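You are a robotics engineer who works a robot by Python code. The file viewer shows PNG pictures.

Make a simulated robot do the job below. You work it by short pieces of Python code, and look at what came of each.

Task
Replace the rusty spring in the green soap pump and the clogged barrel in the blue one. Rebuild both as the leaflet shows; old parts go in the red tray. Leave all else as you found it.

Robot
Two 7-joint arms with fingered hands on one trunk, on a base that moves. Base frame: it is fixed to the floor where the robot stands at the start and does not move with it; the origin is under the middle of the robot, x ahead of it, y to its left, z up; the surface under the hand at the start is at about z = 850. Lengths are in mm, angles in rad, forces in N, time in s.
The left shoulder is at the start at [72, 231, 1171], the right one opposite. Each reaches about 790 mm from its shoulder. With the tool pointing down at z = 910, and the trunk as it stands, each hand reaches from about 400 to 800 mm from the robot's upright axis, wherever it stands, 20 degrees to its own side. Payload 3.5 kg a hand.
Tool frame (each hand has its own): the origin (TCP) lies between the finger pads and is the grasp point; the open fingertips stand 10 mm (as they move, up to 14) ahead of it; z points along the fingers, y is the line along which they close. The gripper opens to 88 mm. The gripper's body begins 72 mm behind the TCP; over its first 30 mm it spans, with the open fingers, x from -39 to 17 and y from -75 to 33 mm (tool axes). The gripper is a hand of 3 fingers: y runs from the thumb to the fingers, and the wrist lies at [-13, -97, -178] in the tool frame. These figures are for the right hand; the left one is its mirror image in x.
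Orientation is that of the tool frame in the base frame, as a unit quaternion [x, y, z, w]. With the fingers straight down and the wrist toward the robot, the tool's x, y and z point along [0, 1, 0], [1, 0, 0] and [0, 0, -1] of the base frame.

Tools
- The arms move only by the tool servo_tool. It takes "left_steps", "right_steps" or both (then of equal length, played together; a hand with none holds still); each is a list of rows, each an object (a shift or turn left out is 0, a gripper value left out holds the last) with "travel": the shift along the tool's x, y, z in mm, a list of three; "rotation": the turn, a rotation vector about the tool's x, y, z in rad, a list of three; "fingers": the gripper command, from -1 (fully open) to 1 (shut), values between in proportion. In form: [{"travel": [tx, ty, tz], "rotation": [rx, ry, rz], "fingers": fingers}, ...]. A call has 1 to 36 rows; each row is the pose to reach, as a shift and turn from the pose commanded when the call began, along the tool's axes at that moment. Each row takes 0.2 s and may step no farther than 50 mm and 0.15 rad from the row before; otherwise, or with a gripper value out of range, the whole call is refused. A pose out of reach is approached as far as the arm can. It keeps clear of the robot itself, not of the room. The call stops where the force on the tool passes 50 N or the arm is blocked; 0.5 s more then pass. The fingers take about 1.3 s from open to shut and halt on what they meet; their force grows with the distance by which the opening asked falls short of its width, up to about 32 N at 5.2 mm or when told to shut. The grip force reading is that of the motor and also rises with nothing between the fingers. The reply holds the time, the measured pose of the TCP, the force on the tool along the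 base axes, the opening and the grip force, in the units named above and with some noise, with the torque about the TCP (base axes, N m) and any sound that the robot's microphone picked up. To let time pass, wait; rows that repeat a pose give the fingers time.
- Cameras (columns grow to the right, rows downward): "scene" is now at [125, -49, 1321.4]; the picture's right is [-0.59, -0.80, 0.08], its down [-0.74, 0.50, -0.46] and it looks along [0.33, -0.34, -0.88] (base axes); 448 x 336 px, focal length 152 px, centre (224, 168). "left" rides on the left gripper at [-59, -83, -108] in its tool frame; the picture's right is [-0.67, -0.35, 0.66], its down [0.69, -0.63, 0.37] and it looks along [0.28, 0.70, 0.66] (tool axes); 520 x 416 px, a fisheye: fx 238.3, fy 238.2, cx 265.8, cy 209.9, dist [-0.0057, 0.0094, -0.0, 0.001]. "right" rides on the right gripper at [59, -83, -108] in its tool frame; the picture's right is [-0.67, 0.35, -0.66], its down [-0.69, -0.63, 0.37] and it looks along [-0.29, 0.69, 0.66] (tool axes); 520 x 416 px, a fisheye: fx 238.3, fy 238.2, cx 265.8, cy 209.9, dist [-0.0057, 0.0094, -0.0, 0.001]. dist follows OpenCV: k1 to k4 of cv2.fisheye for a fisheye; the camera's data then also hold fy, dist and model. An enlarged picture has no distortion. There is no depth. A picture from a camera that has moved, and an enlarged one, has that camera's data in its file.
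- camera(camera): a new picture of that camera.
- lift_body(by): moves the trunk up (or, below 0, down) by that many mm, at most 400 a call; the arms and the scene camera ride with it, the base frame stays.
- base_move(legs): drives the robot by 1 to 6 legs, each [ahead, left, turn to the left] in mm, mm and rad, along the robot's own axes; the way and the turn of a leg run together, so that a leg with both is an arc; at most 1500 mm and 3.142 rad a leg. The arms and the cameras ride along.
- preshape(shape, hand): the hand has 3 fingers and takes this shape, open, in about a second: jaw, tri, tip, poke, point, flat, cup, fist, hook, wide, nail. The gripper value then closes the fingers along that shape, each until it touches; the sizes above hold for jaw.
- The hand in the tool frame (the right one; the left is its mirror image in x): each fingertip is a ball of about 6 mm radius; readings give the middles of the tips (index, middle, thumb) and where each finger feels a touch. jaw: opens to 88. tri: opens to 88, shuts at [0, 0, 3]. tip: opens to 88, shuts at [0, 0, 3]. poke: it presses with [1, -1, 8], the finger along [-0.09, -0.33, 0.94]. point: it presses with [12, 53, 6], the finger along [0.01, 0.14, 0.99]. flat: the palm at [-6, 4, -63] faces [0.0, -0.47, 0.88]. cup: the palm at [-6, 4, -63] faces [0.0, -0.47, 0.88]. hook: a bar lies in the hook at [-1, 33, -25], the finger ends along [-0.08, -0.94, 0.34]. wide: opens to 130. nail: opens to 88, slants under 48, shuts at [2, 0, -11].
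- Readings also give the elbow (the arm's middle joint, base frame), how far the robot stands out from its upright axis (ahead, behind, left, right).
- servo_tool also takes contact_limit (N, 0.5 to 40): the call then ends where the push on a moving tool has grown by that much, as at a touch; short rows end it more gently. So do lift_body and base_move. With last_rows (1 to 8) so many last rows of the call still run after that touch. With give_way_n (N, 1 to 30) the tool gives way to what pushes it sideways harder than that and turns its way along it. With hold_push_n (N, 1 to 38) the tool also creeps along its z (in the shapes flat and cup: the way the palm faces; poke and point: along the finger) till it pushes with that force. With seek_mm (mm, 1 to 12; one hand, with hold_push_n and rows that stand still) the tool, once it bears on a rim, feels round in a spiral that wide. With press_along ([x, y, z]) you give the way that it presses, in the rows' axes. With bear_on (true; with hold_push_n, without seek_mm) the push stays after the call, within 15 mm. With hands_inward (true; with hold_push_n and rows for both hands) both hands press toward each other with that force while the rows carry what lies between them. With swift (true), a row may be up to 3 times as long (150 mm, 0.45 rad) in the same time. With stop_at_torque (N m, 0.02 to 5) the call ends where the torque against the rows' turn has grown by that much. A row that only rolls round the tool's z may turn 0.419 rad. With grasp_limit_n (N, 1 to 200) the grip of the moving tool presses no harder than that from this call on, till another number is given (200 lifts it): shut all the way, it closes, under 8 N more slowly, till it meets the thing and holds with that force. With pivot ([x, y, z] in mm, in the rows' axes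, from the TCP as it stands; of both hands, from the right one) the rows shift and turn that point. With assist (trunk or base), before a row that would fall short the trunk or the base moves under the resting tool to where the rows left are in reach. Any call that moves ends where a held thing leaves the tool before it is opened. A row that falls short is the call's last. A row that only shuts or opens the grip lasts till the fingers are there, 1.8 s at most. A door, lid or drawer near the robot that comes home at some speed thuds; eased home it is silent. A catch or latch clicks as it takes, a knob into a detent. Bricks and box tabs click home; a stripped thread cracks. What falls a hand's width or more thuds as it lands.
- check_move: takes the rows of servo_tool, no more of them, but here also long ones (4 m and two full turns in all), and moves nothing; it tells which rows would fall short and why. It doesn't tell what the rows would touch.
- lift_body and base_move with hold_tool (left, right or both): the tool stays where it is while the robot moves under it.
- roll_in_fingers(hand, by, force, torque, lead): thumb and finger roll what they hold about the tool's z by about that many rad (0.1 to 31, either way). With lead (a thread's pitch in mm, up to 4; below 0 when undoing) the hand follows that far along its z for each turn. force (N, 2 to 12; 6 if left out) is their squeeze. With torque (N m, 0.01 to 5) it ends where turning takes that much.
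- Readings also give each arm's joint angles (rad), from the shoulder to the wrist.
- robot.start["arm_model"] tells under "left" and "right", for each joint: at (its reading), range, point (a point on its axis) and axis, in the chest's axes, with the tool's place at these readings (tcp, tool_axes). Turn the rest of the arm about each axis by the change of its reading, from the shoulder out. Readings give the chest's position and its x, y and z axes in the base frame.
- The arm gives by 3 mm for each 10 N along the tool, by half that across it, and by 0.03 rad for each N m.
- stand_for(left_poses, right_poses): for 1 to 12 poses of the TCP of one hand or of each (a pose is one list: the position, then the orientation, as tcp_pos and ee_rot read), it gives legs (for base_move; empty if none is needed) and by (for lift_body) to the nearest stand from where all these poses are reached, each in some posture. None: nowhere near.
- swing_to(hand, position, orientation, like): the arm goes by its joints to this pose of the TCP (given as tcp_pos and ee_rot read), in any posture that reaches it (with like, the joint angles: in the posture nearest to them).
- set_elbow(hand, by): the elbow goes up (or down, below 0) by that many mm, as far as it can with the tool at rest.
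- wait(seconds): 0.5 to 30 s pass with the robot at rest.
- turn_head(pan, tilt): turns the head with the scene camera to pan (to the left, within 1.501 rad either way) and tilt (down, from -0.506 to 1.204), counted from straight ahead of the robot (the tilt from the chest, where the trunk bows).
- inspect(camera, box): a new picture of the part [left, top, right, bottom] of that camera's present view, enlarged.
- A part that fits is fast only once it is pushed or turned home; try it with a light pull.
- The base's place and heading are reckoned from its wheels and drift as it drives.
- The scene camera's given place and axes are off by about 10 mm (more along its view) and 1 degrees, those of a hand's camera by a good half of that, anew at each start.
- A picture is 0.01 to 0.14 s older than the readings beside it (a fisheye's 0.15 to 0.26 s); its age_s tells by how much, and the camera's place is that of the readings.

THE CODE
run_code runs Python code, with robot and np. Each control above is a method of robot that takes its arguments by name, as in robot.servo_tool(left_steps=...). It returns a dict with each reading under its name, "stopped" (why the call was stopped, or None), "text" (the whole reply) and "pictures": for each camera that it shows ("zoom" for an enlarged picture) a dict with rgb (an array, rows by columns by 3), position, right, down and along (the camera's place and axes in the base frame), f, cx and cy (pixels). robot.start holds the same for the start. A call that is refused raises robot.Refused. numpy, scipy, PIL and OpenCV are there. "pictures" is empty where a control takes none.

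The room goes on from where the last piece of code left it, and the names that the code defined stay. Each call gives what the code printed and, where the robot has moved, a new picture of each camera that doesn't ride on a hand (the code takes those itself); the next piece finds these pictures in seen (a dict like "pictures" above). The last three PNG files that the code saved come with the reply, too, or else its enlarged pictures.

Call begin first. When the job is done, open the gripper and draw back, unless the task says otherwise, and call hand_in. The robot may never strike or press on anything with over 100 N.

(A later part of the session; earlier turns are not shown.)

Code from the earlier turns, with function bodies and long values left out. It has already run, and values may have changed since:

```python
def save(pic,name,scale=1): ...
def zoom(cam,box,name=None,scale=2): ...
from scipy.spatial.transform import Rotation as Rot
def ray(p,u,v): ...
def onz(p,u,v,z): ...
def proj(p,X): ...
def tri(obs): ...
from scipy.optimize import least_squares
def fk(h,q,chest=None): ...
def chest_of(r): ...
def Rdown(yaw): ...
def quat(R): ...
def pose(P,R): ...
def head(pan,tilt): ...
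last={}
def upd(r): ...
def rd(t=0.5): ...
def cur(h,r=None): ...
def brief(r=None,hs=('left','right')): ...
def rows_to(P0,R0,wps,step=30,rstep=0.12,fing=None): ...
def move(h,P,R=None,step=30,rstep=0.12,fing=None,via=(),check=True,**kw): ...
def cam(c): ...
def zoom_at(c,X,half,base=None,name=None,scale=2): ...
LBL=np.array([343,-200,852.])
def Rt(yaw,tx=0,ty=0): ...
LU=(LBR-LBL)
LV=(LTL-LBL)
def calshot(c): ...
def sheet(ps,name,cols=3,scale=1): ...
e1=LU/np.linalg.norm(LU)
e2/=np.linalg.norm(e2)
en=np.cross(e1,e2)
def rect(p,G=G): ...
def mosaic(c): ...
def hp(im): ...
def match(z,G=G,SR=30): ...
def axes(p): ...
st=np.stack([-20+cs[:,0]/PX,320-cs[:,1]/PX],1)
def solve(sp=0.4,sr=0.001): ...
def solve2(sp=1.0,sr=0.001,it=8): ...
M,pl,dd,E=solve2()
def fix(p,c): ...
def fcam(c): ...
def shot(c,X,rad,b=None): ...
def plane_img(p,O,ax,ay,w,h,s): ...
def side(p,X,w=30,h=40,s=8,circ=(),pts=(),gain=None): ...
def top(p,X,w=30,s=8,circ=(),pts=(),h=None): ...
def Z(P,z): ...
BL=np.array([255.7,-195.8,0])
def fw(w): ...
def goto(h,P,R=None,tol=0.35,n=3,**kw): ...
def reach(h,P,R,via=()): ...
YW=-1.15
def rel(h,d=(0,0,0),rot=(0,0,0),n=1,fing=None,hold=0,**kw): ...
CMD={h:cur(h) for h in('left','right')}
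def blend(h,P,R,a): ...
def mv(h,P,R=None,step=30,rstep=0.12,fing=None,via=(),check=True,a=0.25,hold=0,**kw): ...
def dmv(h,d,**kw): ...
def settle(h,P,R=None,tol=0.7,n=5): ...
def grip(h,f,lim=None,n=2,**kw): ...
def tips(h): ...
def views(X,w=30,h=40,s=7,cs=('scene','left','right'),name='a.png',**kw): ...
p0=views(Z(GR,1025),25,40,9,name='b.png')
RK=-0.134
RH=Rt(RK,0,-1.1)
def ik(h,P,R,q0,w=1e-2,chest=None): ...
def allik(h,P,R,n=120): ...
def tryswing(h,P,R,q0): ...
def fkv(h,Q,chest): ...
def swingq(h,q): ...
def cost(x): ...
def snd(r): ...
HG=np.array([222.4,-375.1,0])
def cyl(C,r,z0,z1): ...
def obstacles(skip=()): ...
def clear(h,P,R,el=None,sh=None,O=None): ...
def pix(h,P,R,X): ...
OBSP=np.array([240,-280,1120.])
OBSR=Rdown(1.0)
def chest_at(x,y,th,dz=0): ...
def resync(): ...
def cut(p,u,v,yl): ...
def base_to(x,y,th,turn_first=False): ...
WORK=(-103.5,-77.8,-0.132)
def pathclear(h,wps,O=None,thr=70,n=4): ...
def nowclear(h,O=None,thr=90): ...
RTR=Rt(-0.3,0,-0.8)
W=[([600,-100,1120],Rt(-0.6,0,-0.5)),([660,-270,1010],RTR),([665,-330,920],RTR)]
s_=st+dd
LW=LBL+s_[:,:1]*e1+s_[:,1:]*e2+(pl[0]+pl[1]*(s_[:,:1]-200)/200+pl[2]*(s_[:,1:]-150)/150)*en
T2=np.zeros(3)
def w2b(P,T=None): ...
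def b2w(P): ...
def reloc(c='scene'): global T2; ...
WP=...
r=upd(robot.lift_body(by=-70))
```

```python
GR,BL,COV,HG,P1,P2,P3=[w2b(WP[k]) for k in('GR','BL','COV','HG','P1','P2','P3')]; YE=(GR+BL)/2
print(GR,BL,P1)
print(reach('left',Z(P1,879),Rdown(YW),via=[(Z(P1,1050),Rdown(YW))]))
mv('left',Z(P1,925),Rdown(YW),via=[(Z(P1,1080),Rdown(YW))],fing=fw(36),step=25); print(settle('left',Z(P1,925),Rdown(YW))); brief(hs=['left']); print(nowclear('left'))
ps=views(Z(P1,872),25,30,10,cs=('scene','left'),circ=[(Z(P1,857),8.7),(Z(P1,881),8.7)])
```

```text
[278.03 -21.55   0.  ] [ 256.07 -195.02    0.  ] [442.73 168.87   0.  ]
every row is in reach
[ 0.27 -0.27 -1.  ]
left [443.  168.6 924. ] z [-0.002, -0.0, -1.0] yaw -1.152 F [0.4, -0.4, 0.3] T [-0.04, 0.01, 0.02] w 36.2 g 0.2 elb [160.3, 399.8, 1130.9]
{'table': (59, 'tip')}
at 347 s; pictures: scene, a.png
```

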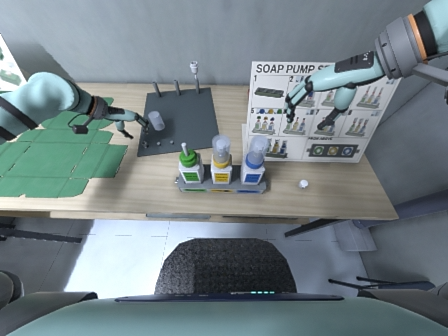

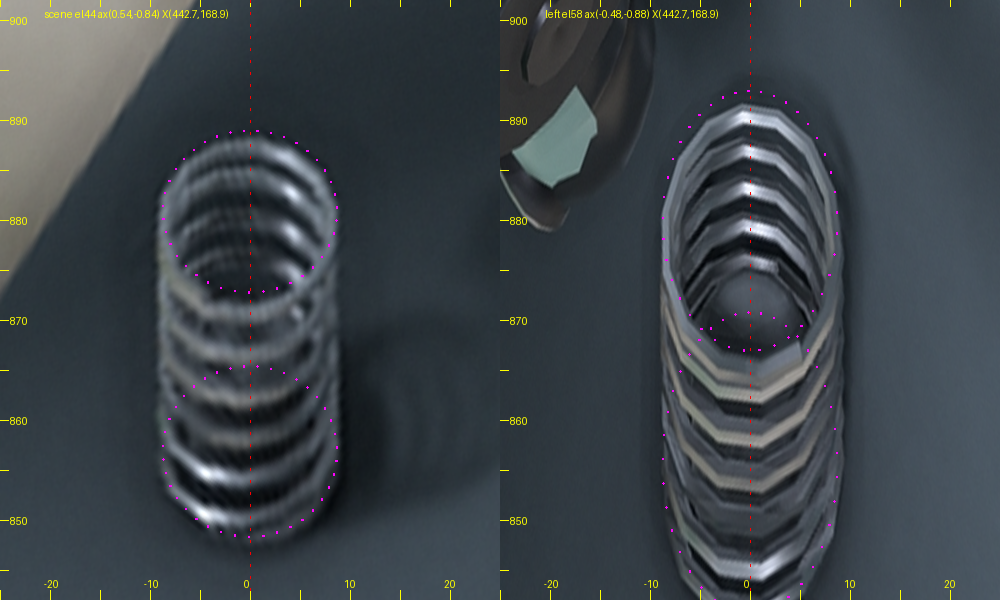

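```python
T=np.array([442.2,167.2,876.5])
mv('left',T,Rdown(YW),step=6,contact_limit=4); print(settle('left',T,Rdown(YW)))
r=grip('left',1,lim=5.5); rd(); brief(hs=['left']); print(last['left_fingertips']); zg=cur('left')[0][2]
r=dmv('left',[0,0,30],step=3,a=0,check=False,contact_limit=3)
ps=views(Z(P1,895),25,30,10,cs=('scene','left'),name='b.png')
mv('left',Z(GR,1072),Rdown(YW),via=[(Z(P1,1000),Rdown(YW)),([400,110,1100],Rdown(YW)),(Z(GR,1100),Rdown(YW))],step=22); print(settle('left',Z(GR,1072),Rdown(YW))); brief(hs=['left']); print(last['left_fingertips'])
ps=views(Z(GR,1055),25,35,9)
```

```text
[ 0.5  0.3 -0.8]
left [442.8 167.5 875.7] z [-0.002, -0.0, -1.0] yaw -1.152 F [0.2, 0.0, 1.3] T [0.0, -0.01, 0.0] w 14.5 g 4.4 elb [161.2, 394.0, 1103.2]
  > left_touch: [[-2.8, 6.7, 2.0], [6.2, 3.7, 3.4], [1.0, -12.2, 2.4]]
[[-4.5, 9.7, 2.6], [10.6, 8.2, 3.0], [0.3, -16.9, 2.9]]
[ 0.17 -0.55  0.4 ]
left [ 278.2  -22.1 1072.4] z [0.004, 0.001, -1.0] yaw -1.150 F [-0.1, 0.5, 0.6] T [0.03, 0.01, -0.02] w 10.7 g 5.7 elb [210.1, 354.3, 1209.7]
  > left_touch: [[-3.5, 5.8, 3.1], [6.1, 5.0, 3.6], [0.3, -11.2, 2.3]]
[[-4.8, 8.6, 4.4], [9.1, 8.7, 4.5], [-0.1, -16.9, 2.0]]
at 363 s; pictures: scene, b.png, a.png
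```

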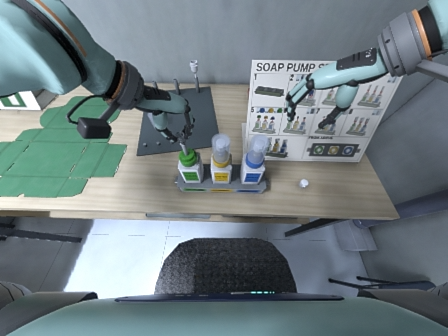

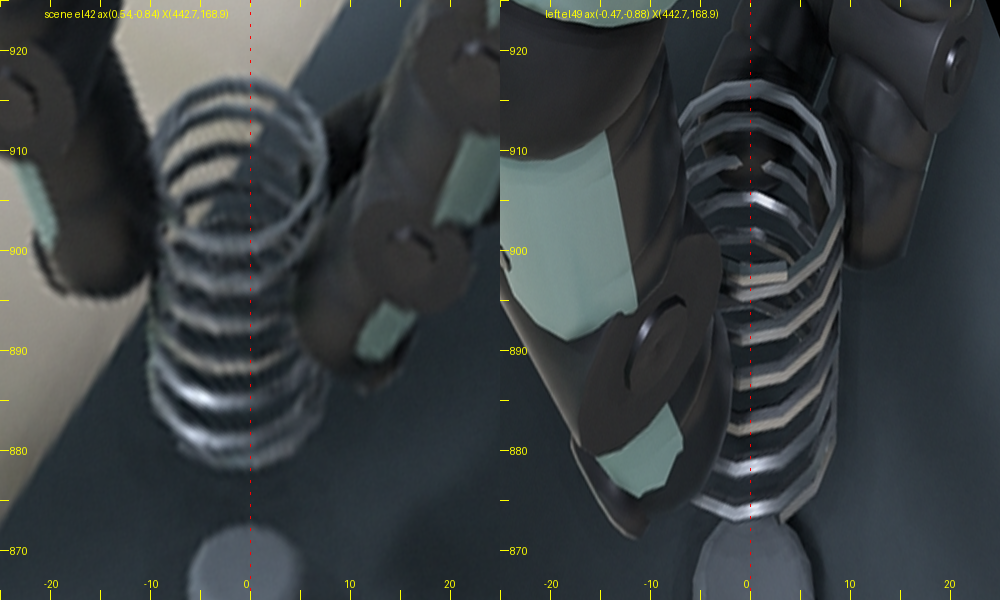

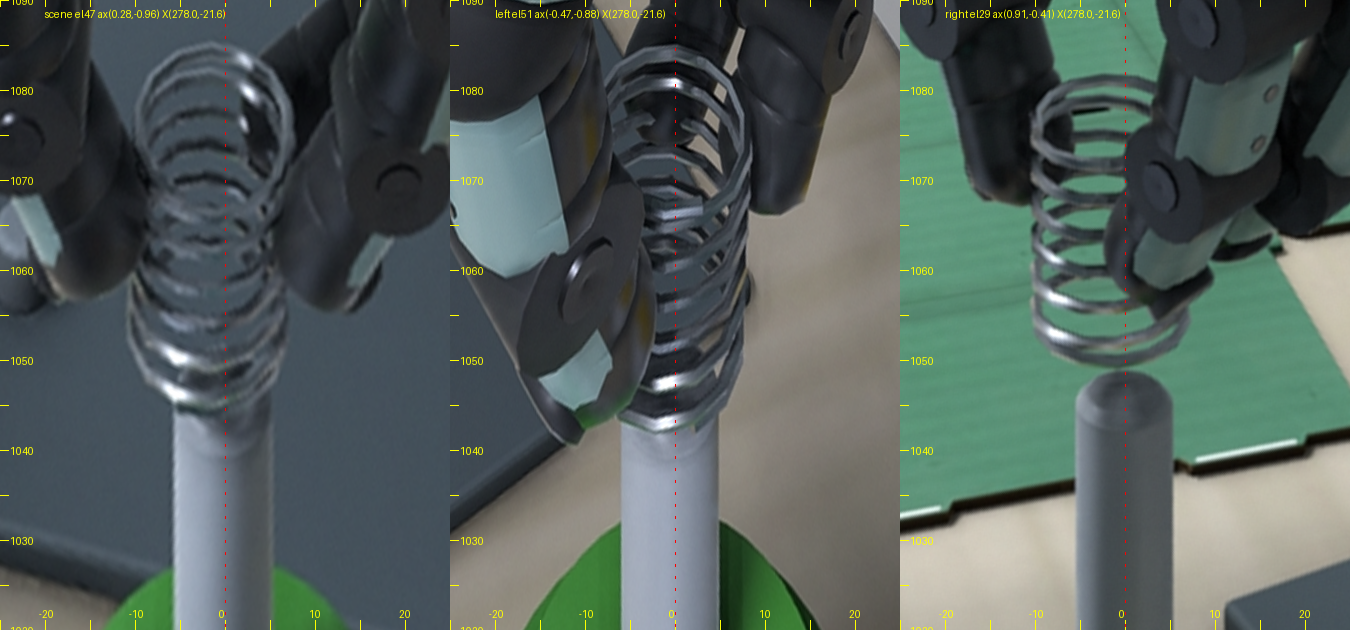

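```python
T=np.array([279.1,-23.6,1067])
mv('left',T,Rdown(YW),step=3,check=False); print(settle('left',T,Rdown(YW),tol=0.6))
r=mv('left',Z(T,1050),step=1.5,contact_limit=2,a=0); brief(hs=['left'])
if not r['stopped']:
    r=mv('left',Z(T,1026),step=2,contact_limit=2,a=0); rd(); brief(hs=['left'])
ps=views(Z(GR,1025),25,35,9)
```

```text
[-1.4 -0.2 -1.5]
left [ 278.9  -24.4 1050.1] z [0.004, 0.001, -1.0] yaw -1.152 F [1.0, 0.2, -0.3] T [0.01, 0.02, 0.0] w 10.7 g 5.3 elb [212.1, 350.5, 1195.7]
  > left_touch: [[-2.7, 6.3, 3.2], [4.8, 4.6, 4.1], [1.4, -10.8, 3.6]]
left [ 279.   -23.3 1027.3] z [0.004, 0.001, -1.0] yaw -1.150 F [0.6, -0.1, -0.5] T [-0.01, 0.03, -0.02] w 10.7 g 5.4 elb [213.9, 357.6, 1182.1]
  > left_touch: [[-2.9, 5.1, 2.7], [6.0, 5.0, 3.4], [0.4, -10.7, 2.9]]
at 374 s; pictures: scene, a.png
```

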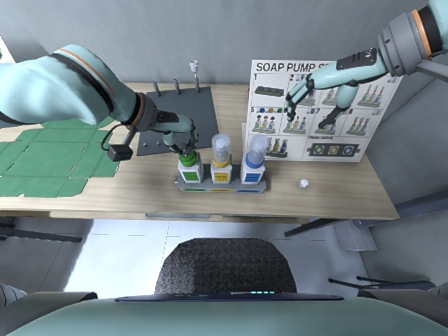

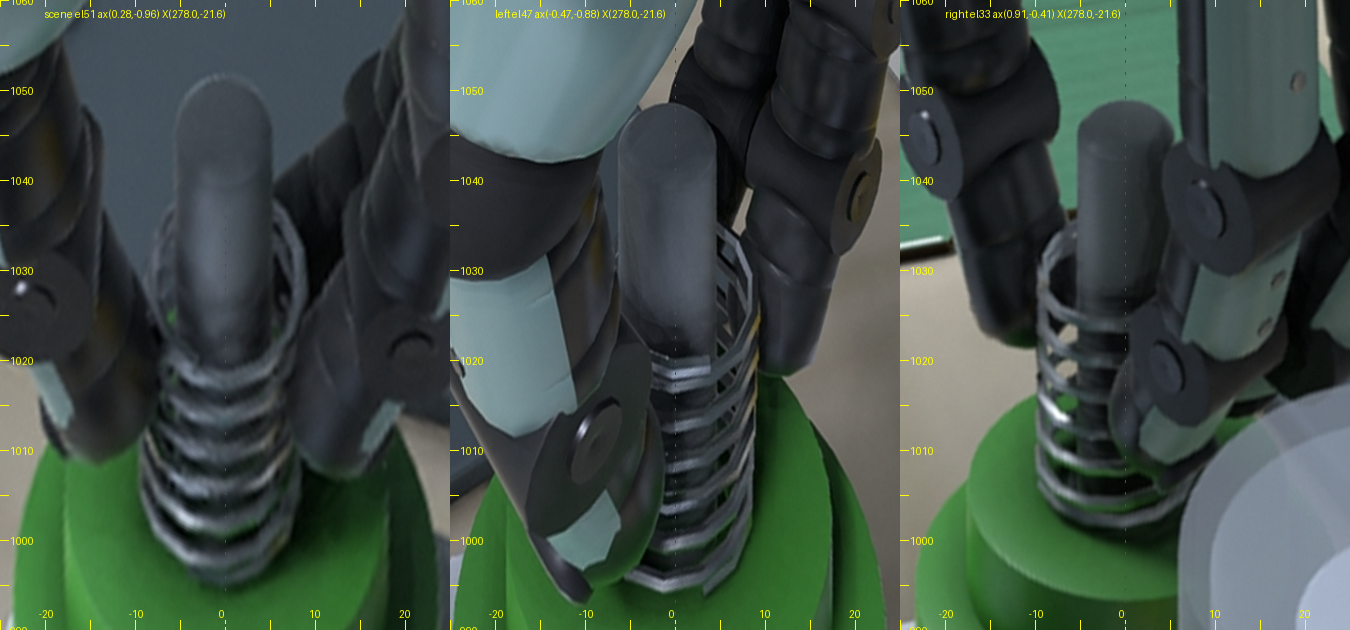

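```python
r=upd(robot.servo_tool(left_steps=[{'fingers':fw(w)} for w in (15,20,26,32,36,36)])); print(snd(r))
mv('left',Z(GR,1090),Rdown(YW),step=10)
LOBS=Z(GR,942)-110*RH[:,2]
mv('left',LOBS,RH,via=[([300,60,1110],Rt(-0.95,0,-0.1)),([330,120,1080],Rt(-0.6,0,-0.5))],step=20,rstep=0.1)
mv('right',Z(HG,915),Rdown(0.95),via=[([220,-360,1100],Rdown(0.95)),(Z(HG,1000),Rdown(0.95))],fing=fw(40),step=25); print(settle('right',Z(HG,915),Rdown(0.95))); brief()
ps=views(Z(GR,1025),25,35,9,name='b.png',cs=('scene','left'))
pp=[shot(c,Z(HG,872),35) for c in('scene','right')]
sheet([top(p,Z(HG,875),25,10) for p in pp]+[side(p,Z(HG,868),25,25,10) for p in pp],'a.png',2)
```

```text
[]
[0.56 0.23 1.  ]
left [291.7  77.7 993.5] z [-0.124, -0.882, -0.454] yaw -0.140 F [-0.8, -0.2, -0.1] T [-0.01, 0.0, -0.06] w 34.1 g 0.1 elb [-10.7, 410.1, 980.3]
right [ 223.9 -374.2  916. ] z [0.001, 0.002, -1.0] yaw 0.949 F [-0.3, 0.4, -0.1] T [0.01, -0.01, -0.05] w 39.5 g 0.3 elb [-36.1, -622.9, 1201.1]
at 387 s; pictures: scene, b.png, a.png
```

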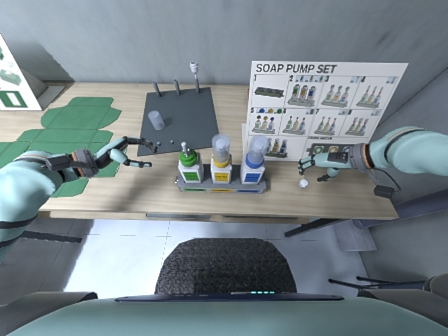

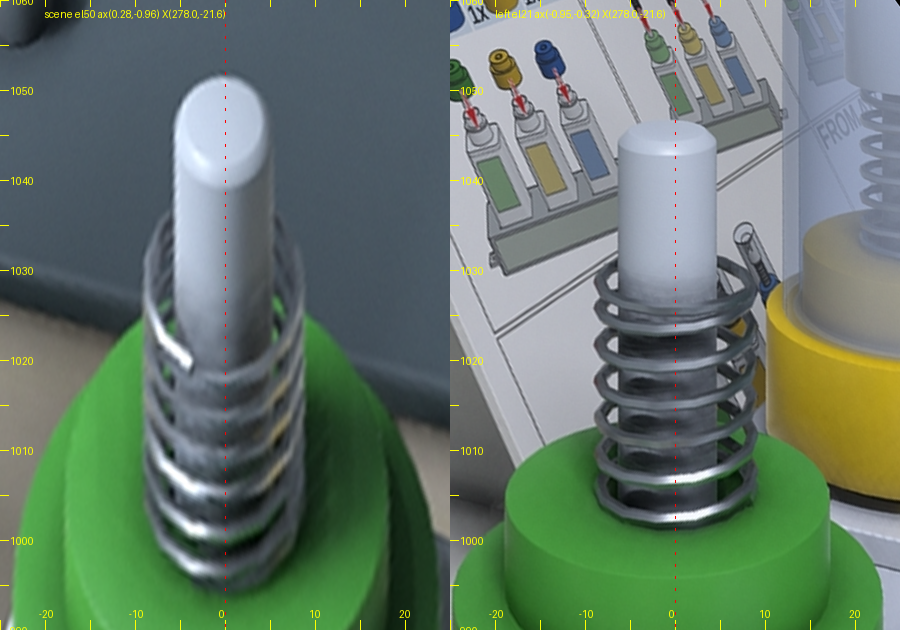

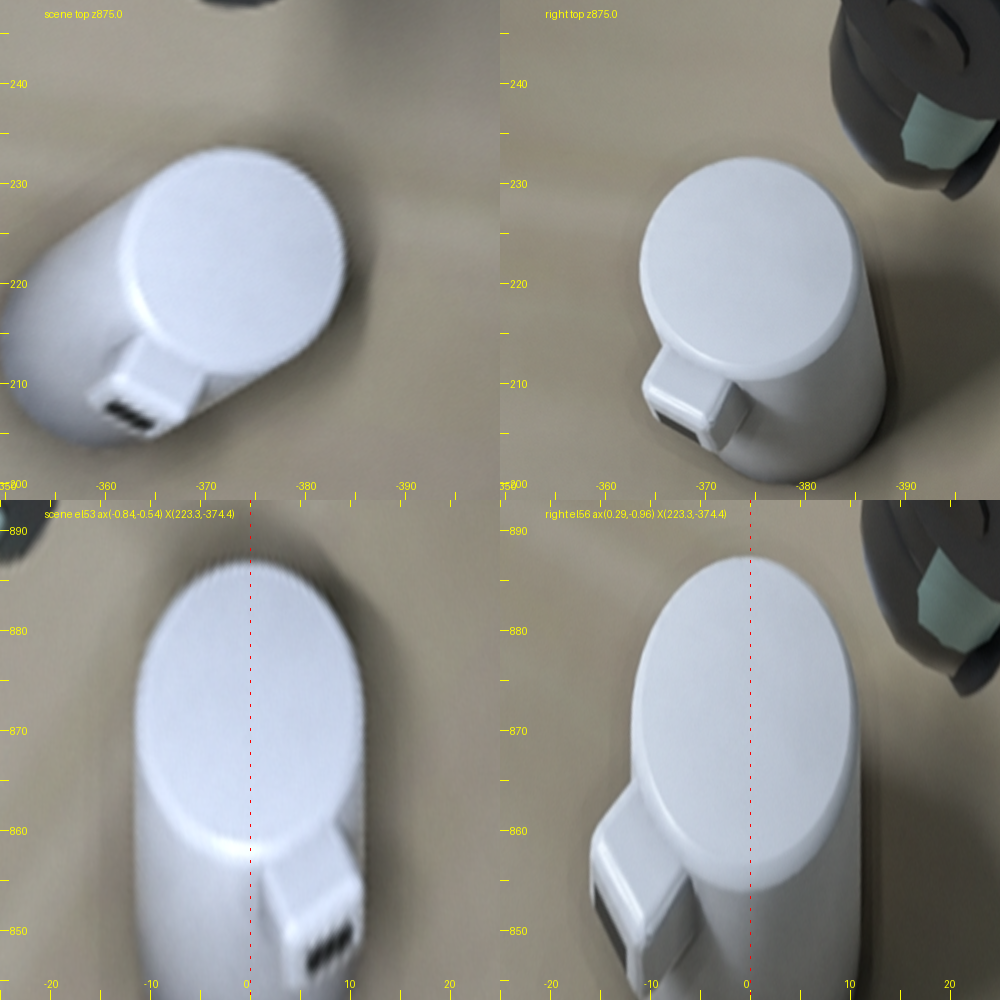

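```python
def tcp_for(h,C,R,z,oy=1.5):
    sx=1 if h=='right' else -1
    return Z(C,z)+sx*1.0*R[:,0]+oy*R[:,1]
HG=np.array([223.2,-374.1,0]); Rg=Rdown(0.9); T=tcp_for('right',HG,Rg,865.5)
mv('right',Z(T,900),Rg); mv('right',T,Rg,step=6,contact_limit=4); print(settle('right',T,Rg))
r=grip('right',1,lim=7); rd(); brief(hs=['right']); print(last['right_fingertips']); zg=cur('right')[0][2]
dmv('right',[0,0,25],step=5,a=0)
GR=np.array([278.6,-21.2,0]); Rp=Rdown(1.30); T=tcp_for('right',GR,Rp,1072)
print(reach('right',Z(T,1045),Rp,via=[([220,-370,1100],Rg),(Z(T,1110),Rp)]))
mv('right',T,Rp,via=[([220,-370,1000],Rg),([225,-350,1110],Rg),(Z(T,1110),Rp)],step=22); print(settle('right',T,Rp)); brief(hs=['right']); print(last['right_fingertips'])
ps=views(Z(GR,1055),25,35,9)
```

```text
[0.05 0.6  0.9 ]
right [ 223.4 -371.7  866.4] z [0.004, 0.001, -1.0] yaw 0.898 F [-0.5, 0.8, 0.5] T [-0.02, 0.01, -0.02] w 15.1 g 6.5 elb [-24.3, -624.7, 1166.9]
  > right_touch: [[3.1, 7.8, 3.4], [-7.3, 9.5, 3.1], [-0.6, -12.2, 1.9]]
[[4.8, 11.5, 4.8], [-8.8, 12.4, 2.8], [0.7, -17.1, 1.6]]
every row is in reach
[0.66 0.19 1.3 ]
right [ 278.7  -19.3 1073.3] z [-0.004, -0.001, -1.0] yaw 1.302 F [0.9, 0.3, -0.1] T [-0.03, 0.02, 0.01] w 13.3 g 7.0 elb [242.0, -393.2, 1180.6]
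  > right_touch: [[4.3, 7.5, 4.3], [-7.3, 7.7, 2.9], [0.9, -11.3, 1.8]]
[[6.5, 10.6, 4.7], [-9.4, 11.8, 4.1], [1.7, -15.7, 2.2]]
at 411 s; pictures: scene, a.png
```

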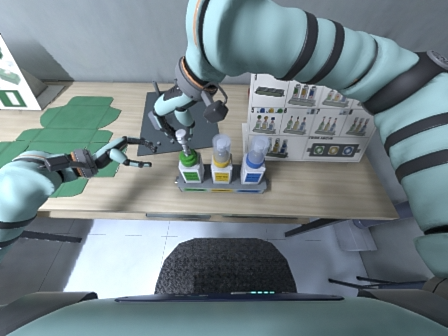

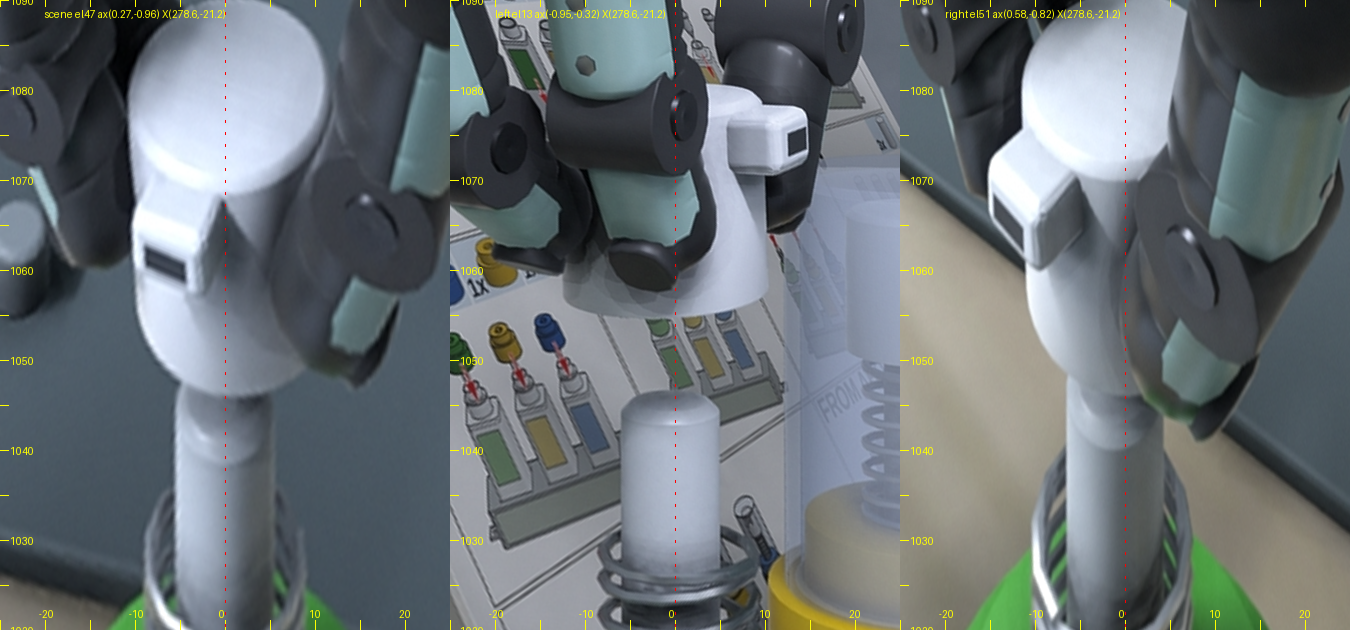

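```python
T=np.array([277.6,-18.1,1066])
mv('right',T,Rp,step=3,check=False); print(settle('right',T,Rp,tol=0.6,n=3))
r=mv('right',Z(T,1046),step=1,contact_limit=3,a=0); rd(); brief(hs=['right']); print(snd(r))
ps=views(Z(GR,1040),25,35,9)
```

```text
[-0.2 -0.3 -0.6]
STOPPED stopped in row 13 (right hand): the force on the tool changed by as much as was asked; the commanded pose now lies on the row's line, as far along as the tool got
right [ 277.4  -17.5 1054.8] z [0.003, -0.005, -1.0] yaw 1.300 F [-0.4, 0.1, 1.6] T [0.0, -0.02, 0.01] w 13.4 g 6.8 elb [244.7, -393.8, 1169.7]
  > right_touch: [[4.6, 7.6, 2.7], [-9.0, 8.2, 2.9], [-0.2, -13.3, 2.1]]
[]
at 419 s; pictures: scene, a.png
```

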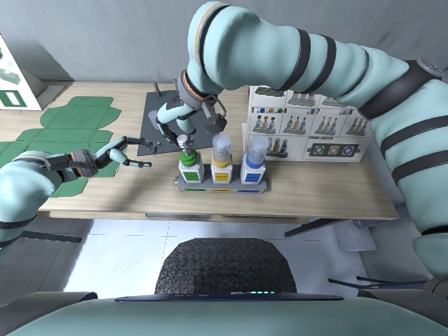

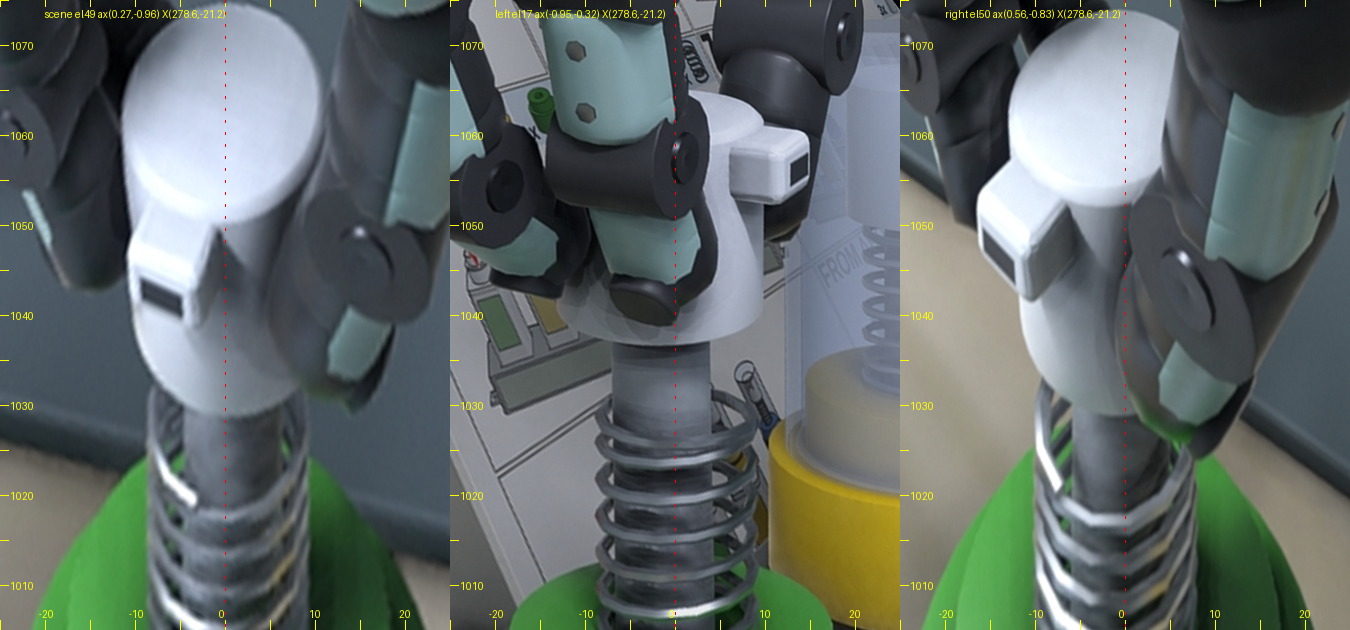

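```python
CMD['right']=(CMD['right'][0],Rp)
for i in range(7):
    r=dmv('right',[0,0,-1.7],a=0,check=False,hold=2,grasp_limit_n=10); print(r['right_tcp_pos'],r.get('right_mean force'),r['right_grip_width'],r['right_gripper_force'],snd(r))
    if r['stopped'] or r['right_mean force'][2]>11: break
print(last['right_fingertips'])
ps=views(Z(GR,1040),25,35,9)
```

```text
[276.7, -18.1, 1054.8] [0.34, -0.04, 2.82] 13.5 9.5 []
[276.8, -16.7, 1052.9] [0.16, -0.24, 3.18] 13.7 10.1 []
[278.7, -19.2, 1052.1] [0.37, 0.44, 2.76] 13.7 10.0 []
[275.9, -17.7, 1051.0] [0.22, -0.13, 4.59] 13.7 9.8 []
[275.6, -18.1, 1049.4] [-0.31, 0.74, 6.18] 13.8 10.3 []
[276.8, -17.7, 1047.5] [-0.2, -0.17, 8.51] 13.8 10.1 []
[276.8, -18.1, 1046.6] [-0.32, 0.13, 10.07] 13.8 10.0 []
[[4.9, 10.4, 2.8], [-9.8, 11.9, 3.3], [-0.4, -16.1, 2.7]]
at 424 s; pictures: scene, a.png
```

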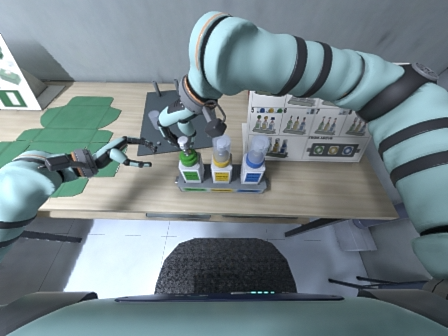

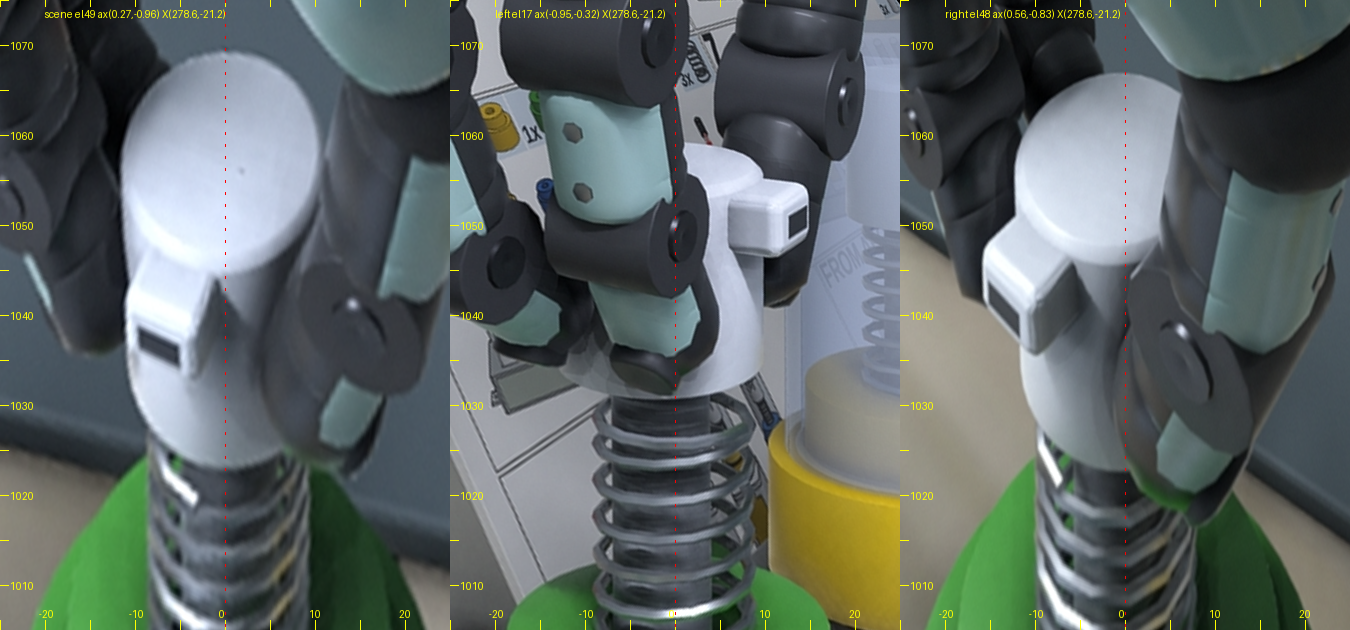

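```python
for i in range(5):
    r=dmv('right',[0,0,-1.5],a=0,check=False,hold=2,grasp_limit_n=12); print(r['right_tcp_pos'],r.get('right_mean force'),r['right_grip_width'],r['right_gripper_force'],snd(r))
    if r['stopped'] or r['right_mean force'][2]>17 or snd(r): break
print(last['right_fingertips']); rd()
ps=views(Z(GR,1040),25,35,9)
```

```text
[278.2, -19.6, 1044.7] [-0.61, 0.64, 7.69] 13.4 12.6 ['heard: snap']
[[6.4, 9.6, 2.7], [-9.3, 11.7, 3.6], [-0.4, -16.1, 2.7]]
at 426 s; pictures: scene, a.png
```

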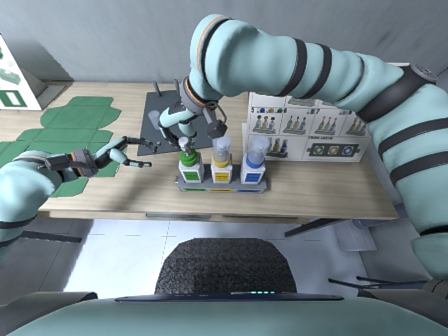

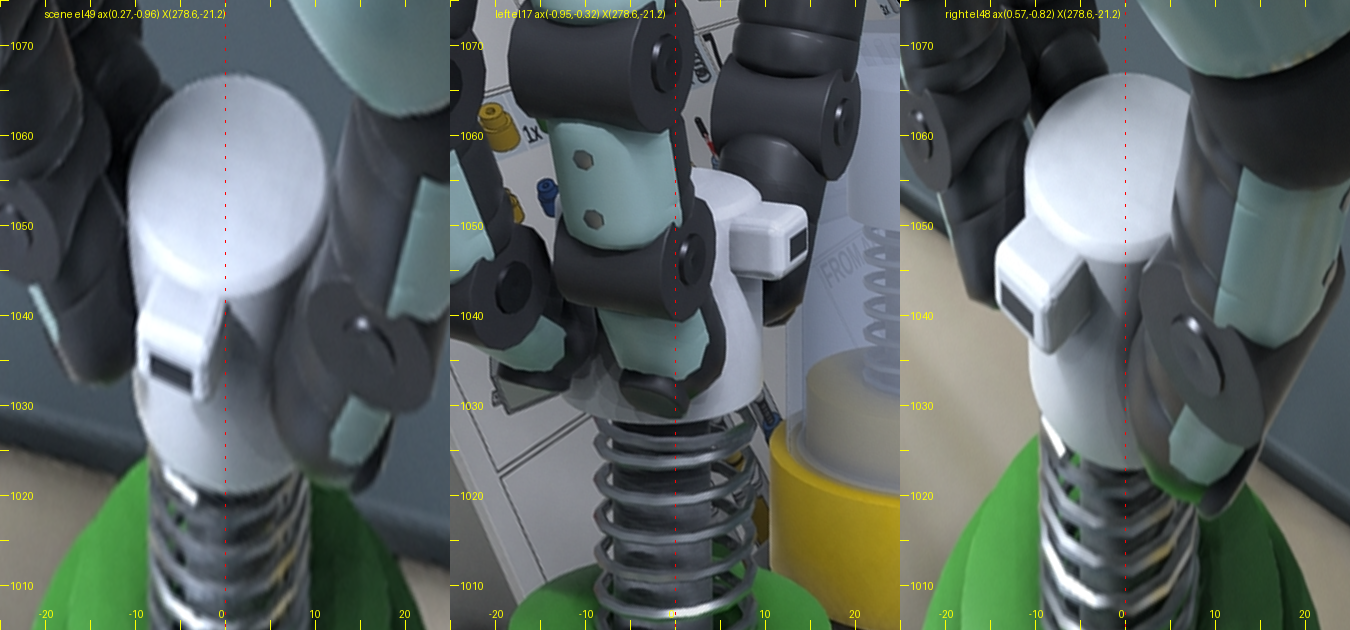

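```python
dmv('right',[0,0,2],a=0,check=False)
r=upd(robot.servo_tool(right_steps=[{'fingers':fw(w)} for w in (18,24,30,36,42,42)])); print(snd(r))
CMD['right']=(cur('right')[0],Rp)
dmv('right',[0,0,60],step=10)
mv('right',OBSP,OBSR,via=[([260,-150,1130],Rdown(1.1))],step=25); rd(); brief()
out=[]
for C in (GR,YE,BL):
    p=shot('scene',Z(C,1050),35); out.append(top(p,Z(C,1052),25,9,pts=[Z(C,1052)+d*np.array([np.cos(RK),np.sin(RK),0]) for d in(0,-11,-17,-22)]))
sheet(out,'a.png',3)
ps=views(Z(GR,1030),25,35,9,name='b.png',circ=[(Z(GR,1053),11)])
```

```text
[]
left [291.8  76.  993.3] z [-0.121, -0.883, -0.453] yaw -0.137 F [-0.2, 0.8, -0.5] T [-0.02, -0.01, 0.06] w 34.1 g 0.0 elb [-9.4, 409.1, 979.6]
right [ 238.9 -283.5 1117.4] z [0.0, 0.0, -1.0] yaw 0.999 F [0.1, -0.5, 1.3] T [0.01, 0.0, 0.0] w 40.7 g 0.0 elb [42.4, -602.3, 1218.5]
at 435 s; pictures: scene, a.png, b.png
```

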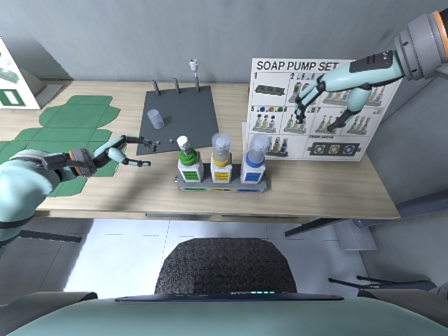

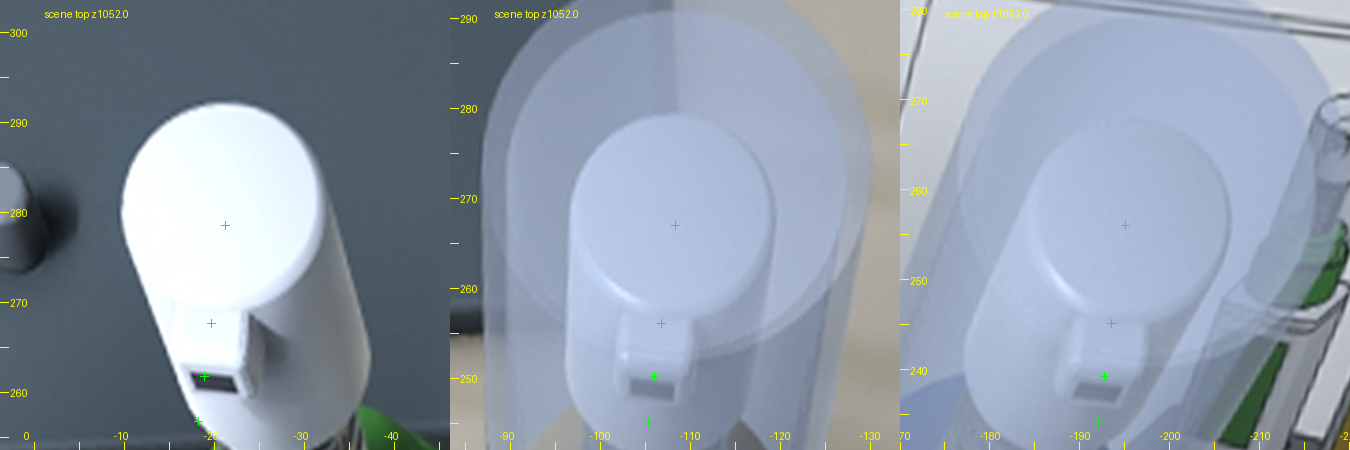

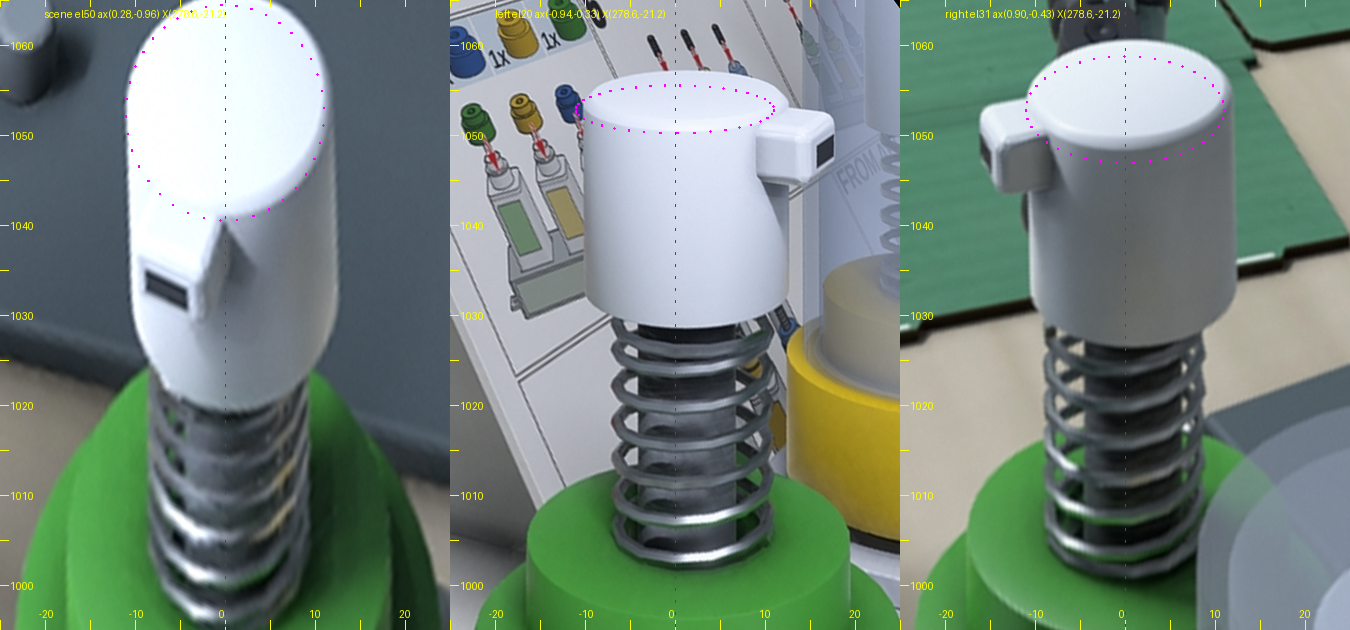

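```python
GR=np.array([278.6,-21.8,0])
pa=shot('scene',Z(GR,1025),48)
CMD['left']=(CMD['left'][0],RH)
mv('left',Z(GR,1100),Rdown(YW),via=[([330,120,1080],Rt(-0.6,0,-0.5)),([300,60,1110],Rt(-0.95,0,-0.1))],step=20,rstep=0.1)
r=upd(robot.preshape(shape='poke',hand='left')); print(r['left_fingertips'],r['left_grip_width'])
R=Rdown(YW); T=Z(GR,1068)-R@np.array([-1,-1,0.])
mv('left',T,R,step=8,contact_limit=3); print(settle('left',T,R)); print(last['left_fingertips'])
ps=views(Z(GR,1055),30,35,8,name='b.png')
```

```text
[[-2.3, -0.2, 3.4], [8.4, -2.9, -37.9], [-11.8, 1.7, -31.5]] 0.1
[ 0.08 -0.8  -0.3 ]
[[-2.3, -0.2, 3.4], [7.8, -2.1, -39.3], [-5.0, -2.3, -33.8]]
at 448 s; pictures: scene, b.png
```

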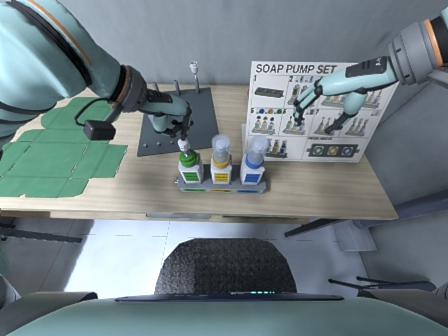

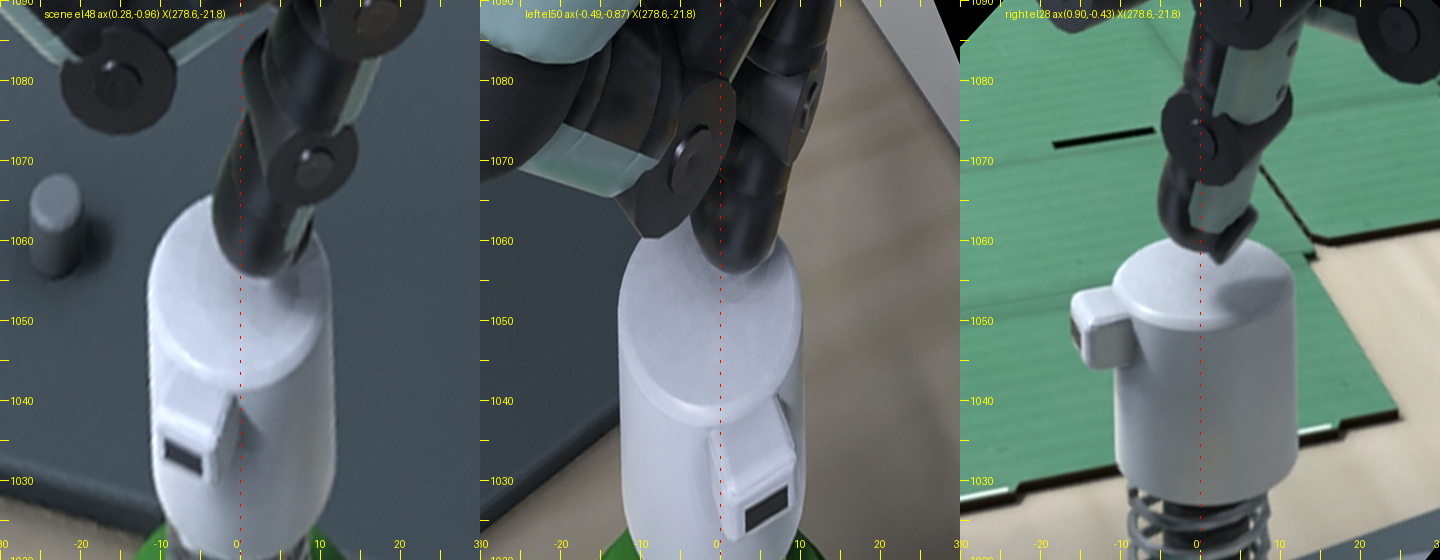

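```python
pa=shot('right',Z(GR,1025),45)
T=T+[0,2,0]
r=mv('left',Z(T,1054),R,step=1.5,contact_limit=12,a=0); rd(); brief(hs=['left']); print(snd(r),last['left_fingertips'])
pm=shot('right',Z(GR,1025),45)
mv('left',Z(T,1100),R,step=10); rd()
pb=shot('right',Z(GR,1025),45); pc=shot('scene',Z(GR,1025),48)
sheet([side(p,Z(GR,1028),20,38,10) for p in(pa,pm,pb,pc,p0[0])],'a.png',5)
```

```text
STOPPED stopped in row 10 (left hand): the force on the tool changed by as much as was asked; the commanded pose now lies on the row's line, as far along as the tool got
left [ 279.   -21.2 1061.6] z [0.002, 0.002, -1.0] yaw -1.152 F [0.1, 0.0, 2.9] T [-0.01, 0.0, 0.02] w 0.1 g 0.1 elb [229.5, 332.9, 1122.3]
  > left_touch: [[-3.9, 4.1, 9.1], -, -]
[] [[-1.6, 1.6, 3.0], [7.8, -2.1, -39.3], [-4.6, -3.4, -34.8]]
at 453 s; pictures: scene, a.png
```

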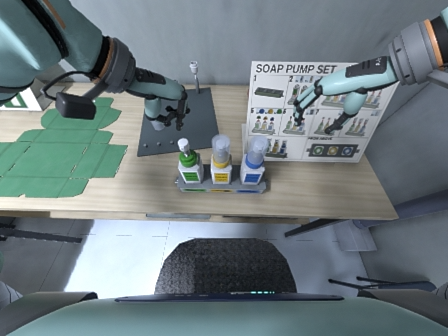

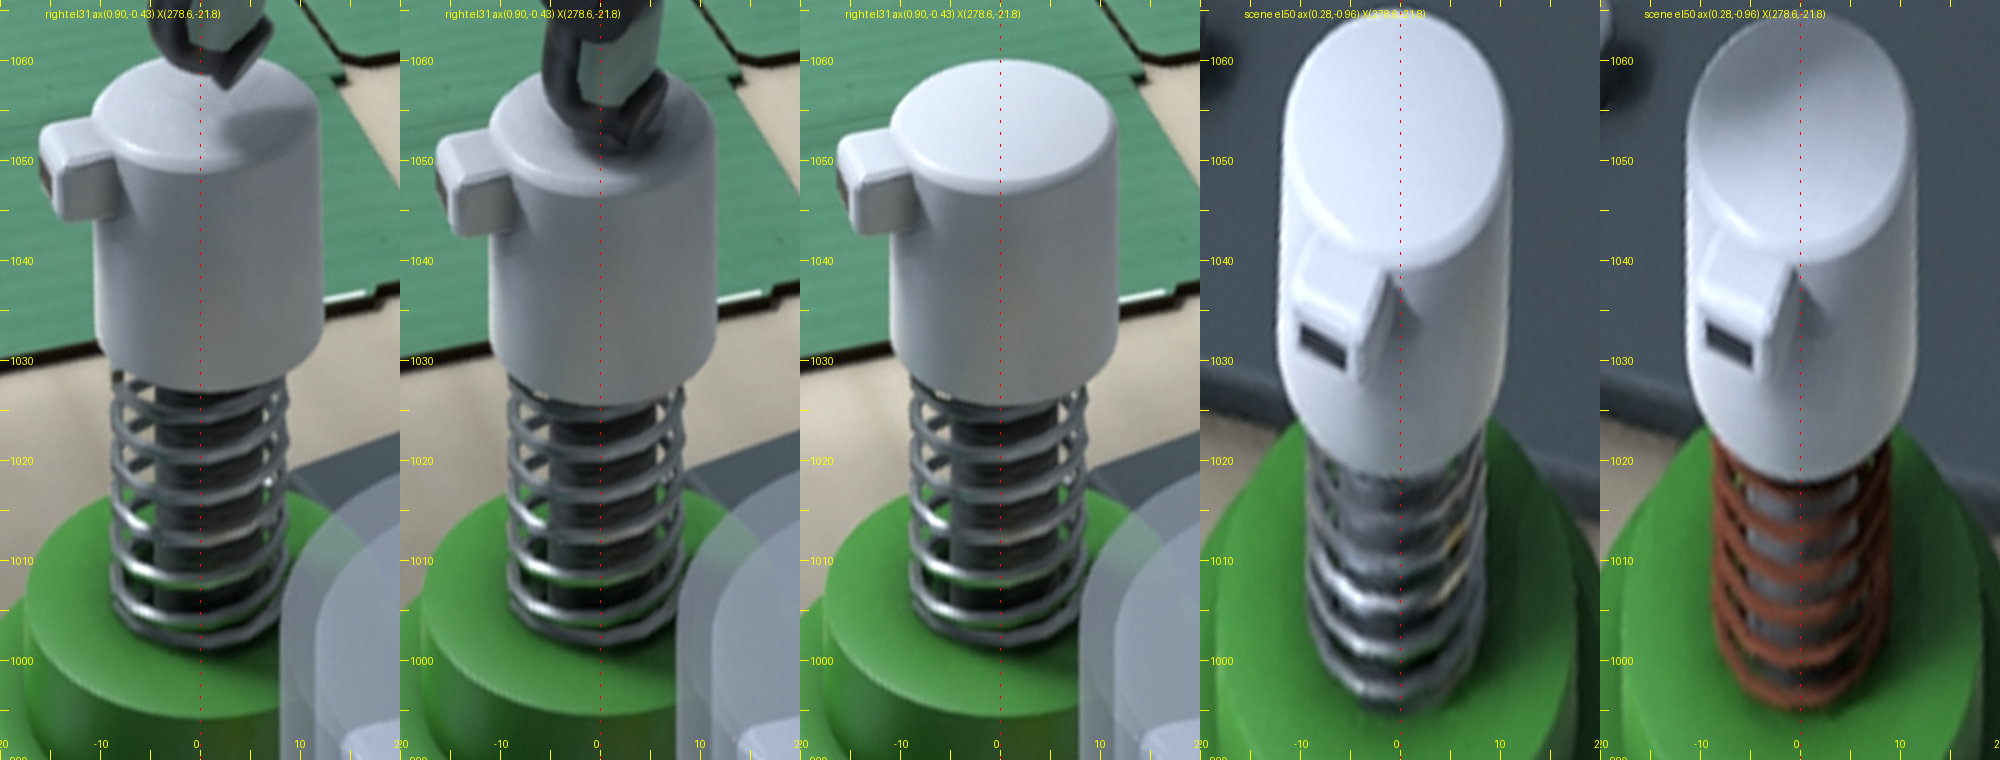

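```python
r=upd(robot.preshape(shape='jaw',hand='left'))
mv('left',Z(COV,960),Rdown(YW),via=[([480,90,1100],Rdown(YW))],fing=fw(62),step=25); print(settle('left',Z(COV,960),Rdown(YW))); print(nowclear('left'))
ps=views(Z(COV,890),35,50,6,cs=('scene','left'),circ=[(Z(COV,857),21),(Z(COV,920),21)])
```

```text
[0.55 1.21 1.7 ]
{}
at 464 s; pictures: scene, a.png
```

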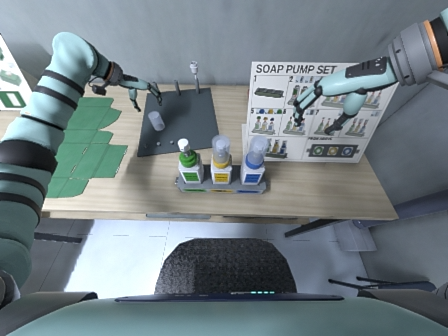

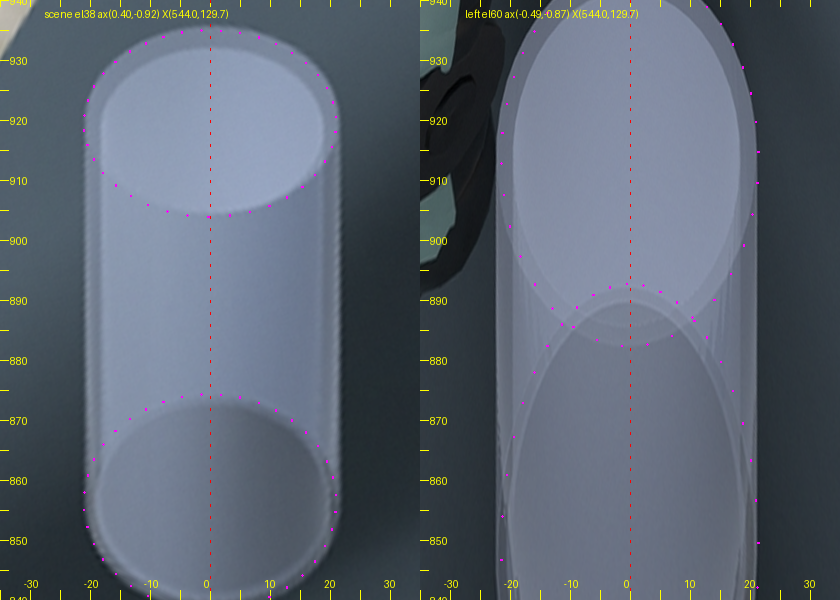

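```python
R=Rdown(YW); T=tcp_for('left',COV+[0.9,0,0],R,902,oy=0.5)
mv('left',T,R,step=8,contact_limit=4); print(settle('left',T,R))
r=grip('left',1,lim=8); rd(); brief(hs=['left']); print(last['left_fingertips'])
T=tcp_for('left',GR,R,1108,oy=0.5)
mv('left',T,R,via=[(Z(COV,930),R),(Z(COV,1030),R),([430,70,1135],R),(Z(T,1135),R)],step=22); print(settle('left',T,R)); brief(hs=['left'])
ps=views(Z(GR,1070),30,60,7)
```

```text
[-0.54 -0.32 -0.8 ]
left [543.6 128.5 901.1] z [-0.008, 0.0, -1.0] yaw -1.152 F [-0.9, 0.1, 0.6] T [0.03, 0.01, -0.01] w 36.0 g 5.4 elb [238.5, 287.4, 1040.1]
  > left_touch: [[-4.8, 18.4, 3.1], [7.0, 17.2, 3.2], [-1.5, -22.6, 2.1]]
[[-5.0, 22.4, 2.7], [9.2, 21.7, 2.1], [-0.5, -27.0, 2.1]]
[-0.49  1.46  0.1 ]
left [ 277.4  -21.2 1108.1] z [-0.002, 0.002, -1.0] yaw -1.150 F [0.3, -0.6, 0.0] T [-0.02, 0.0, -0.02] w 34.3 g 7.6 elb [233.6, 330.3, 1160.4]
  > left_touch: [[-3.8, 18.7, 3.0], [8.2, 16.6, 2.9], [-0.7, -21.2, 1.7]]
at 482 s; pictures: scene, a.png
```

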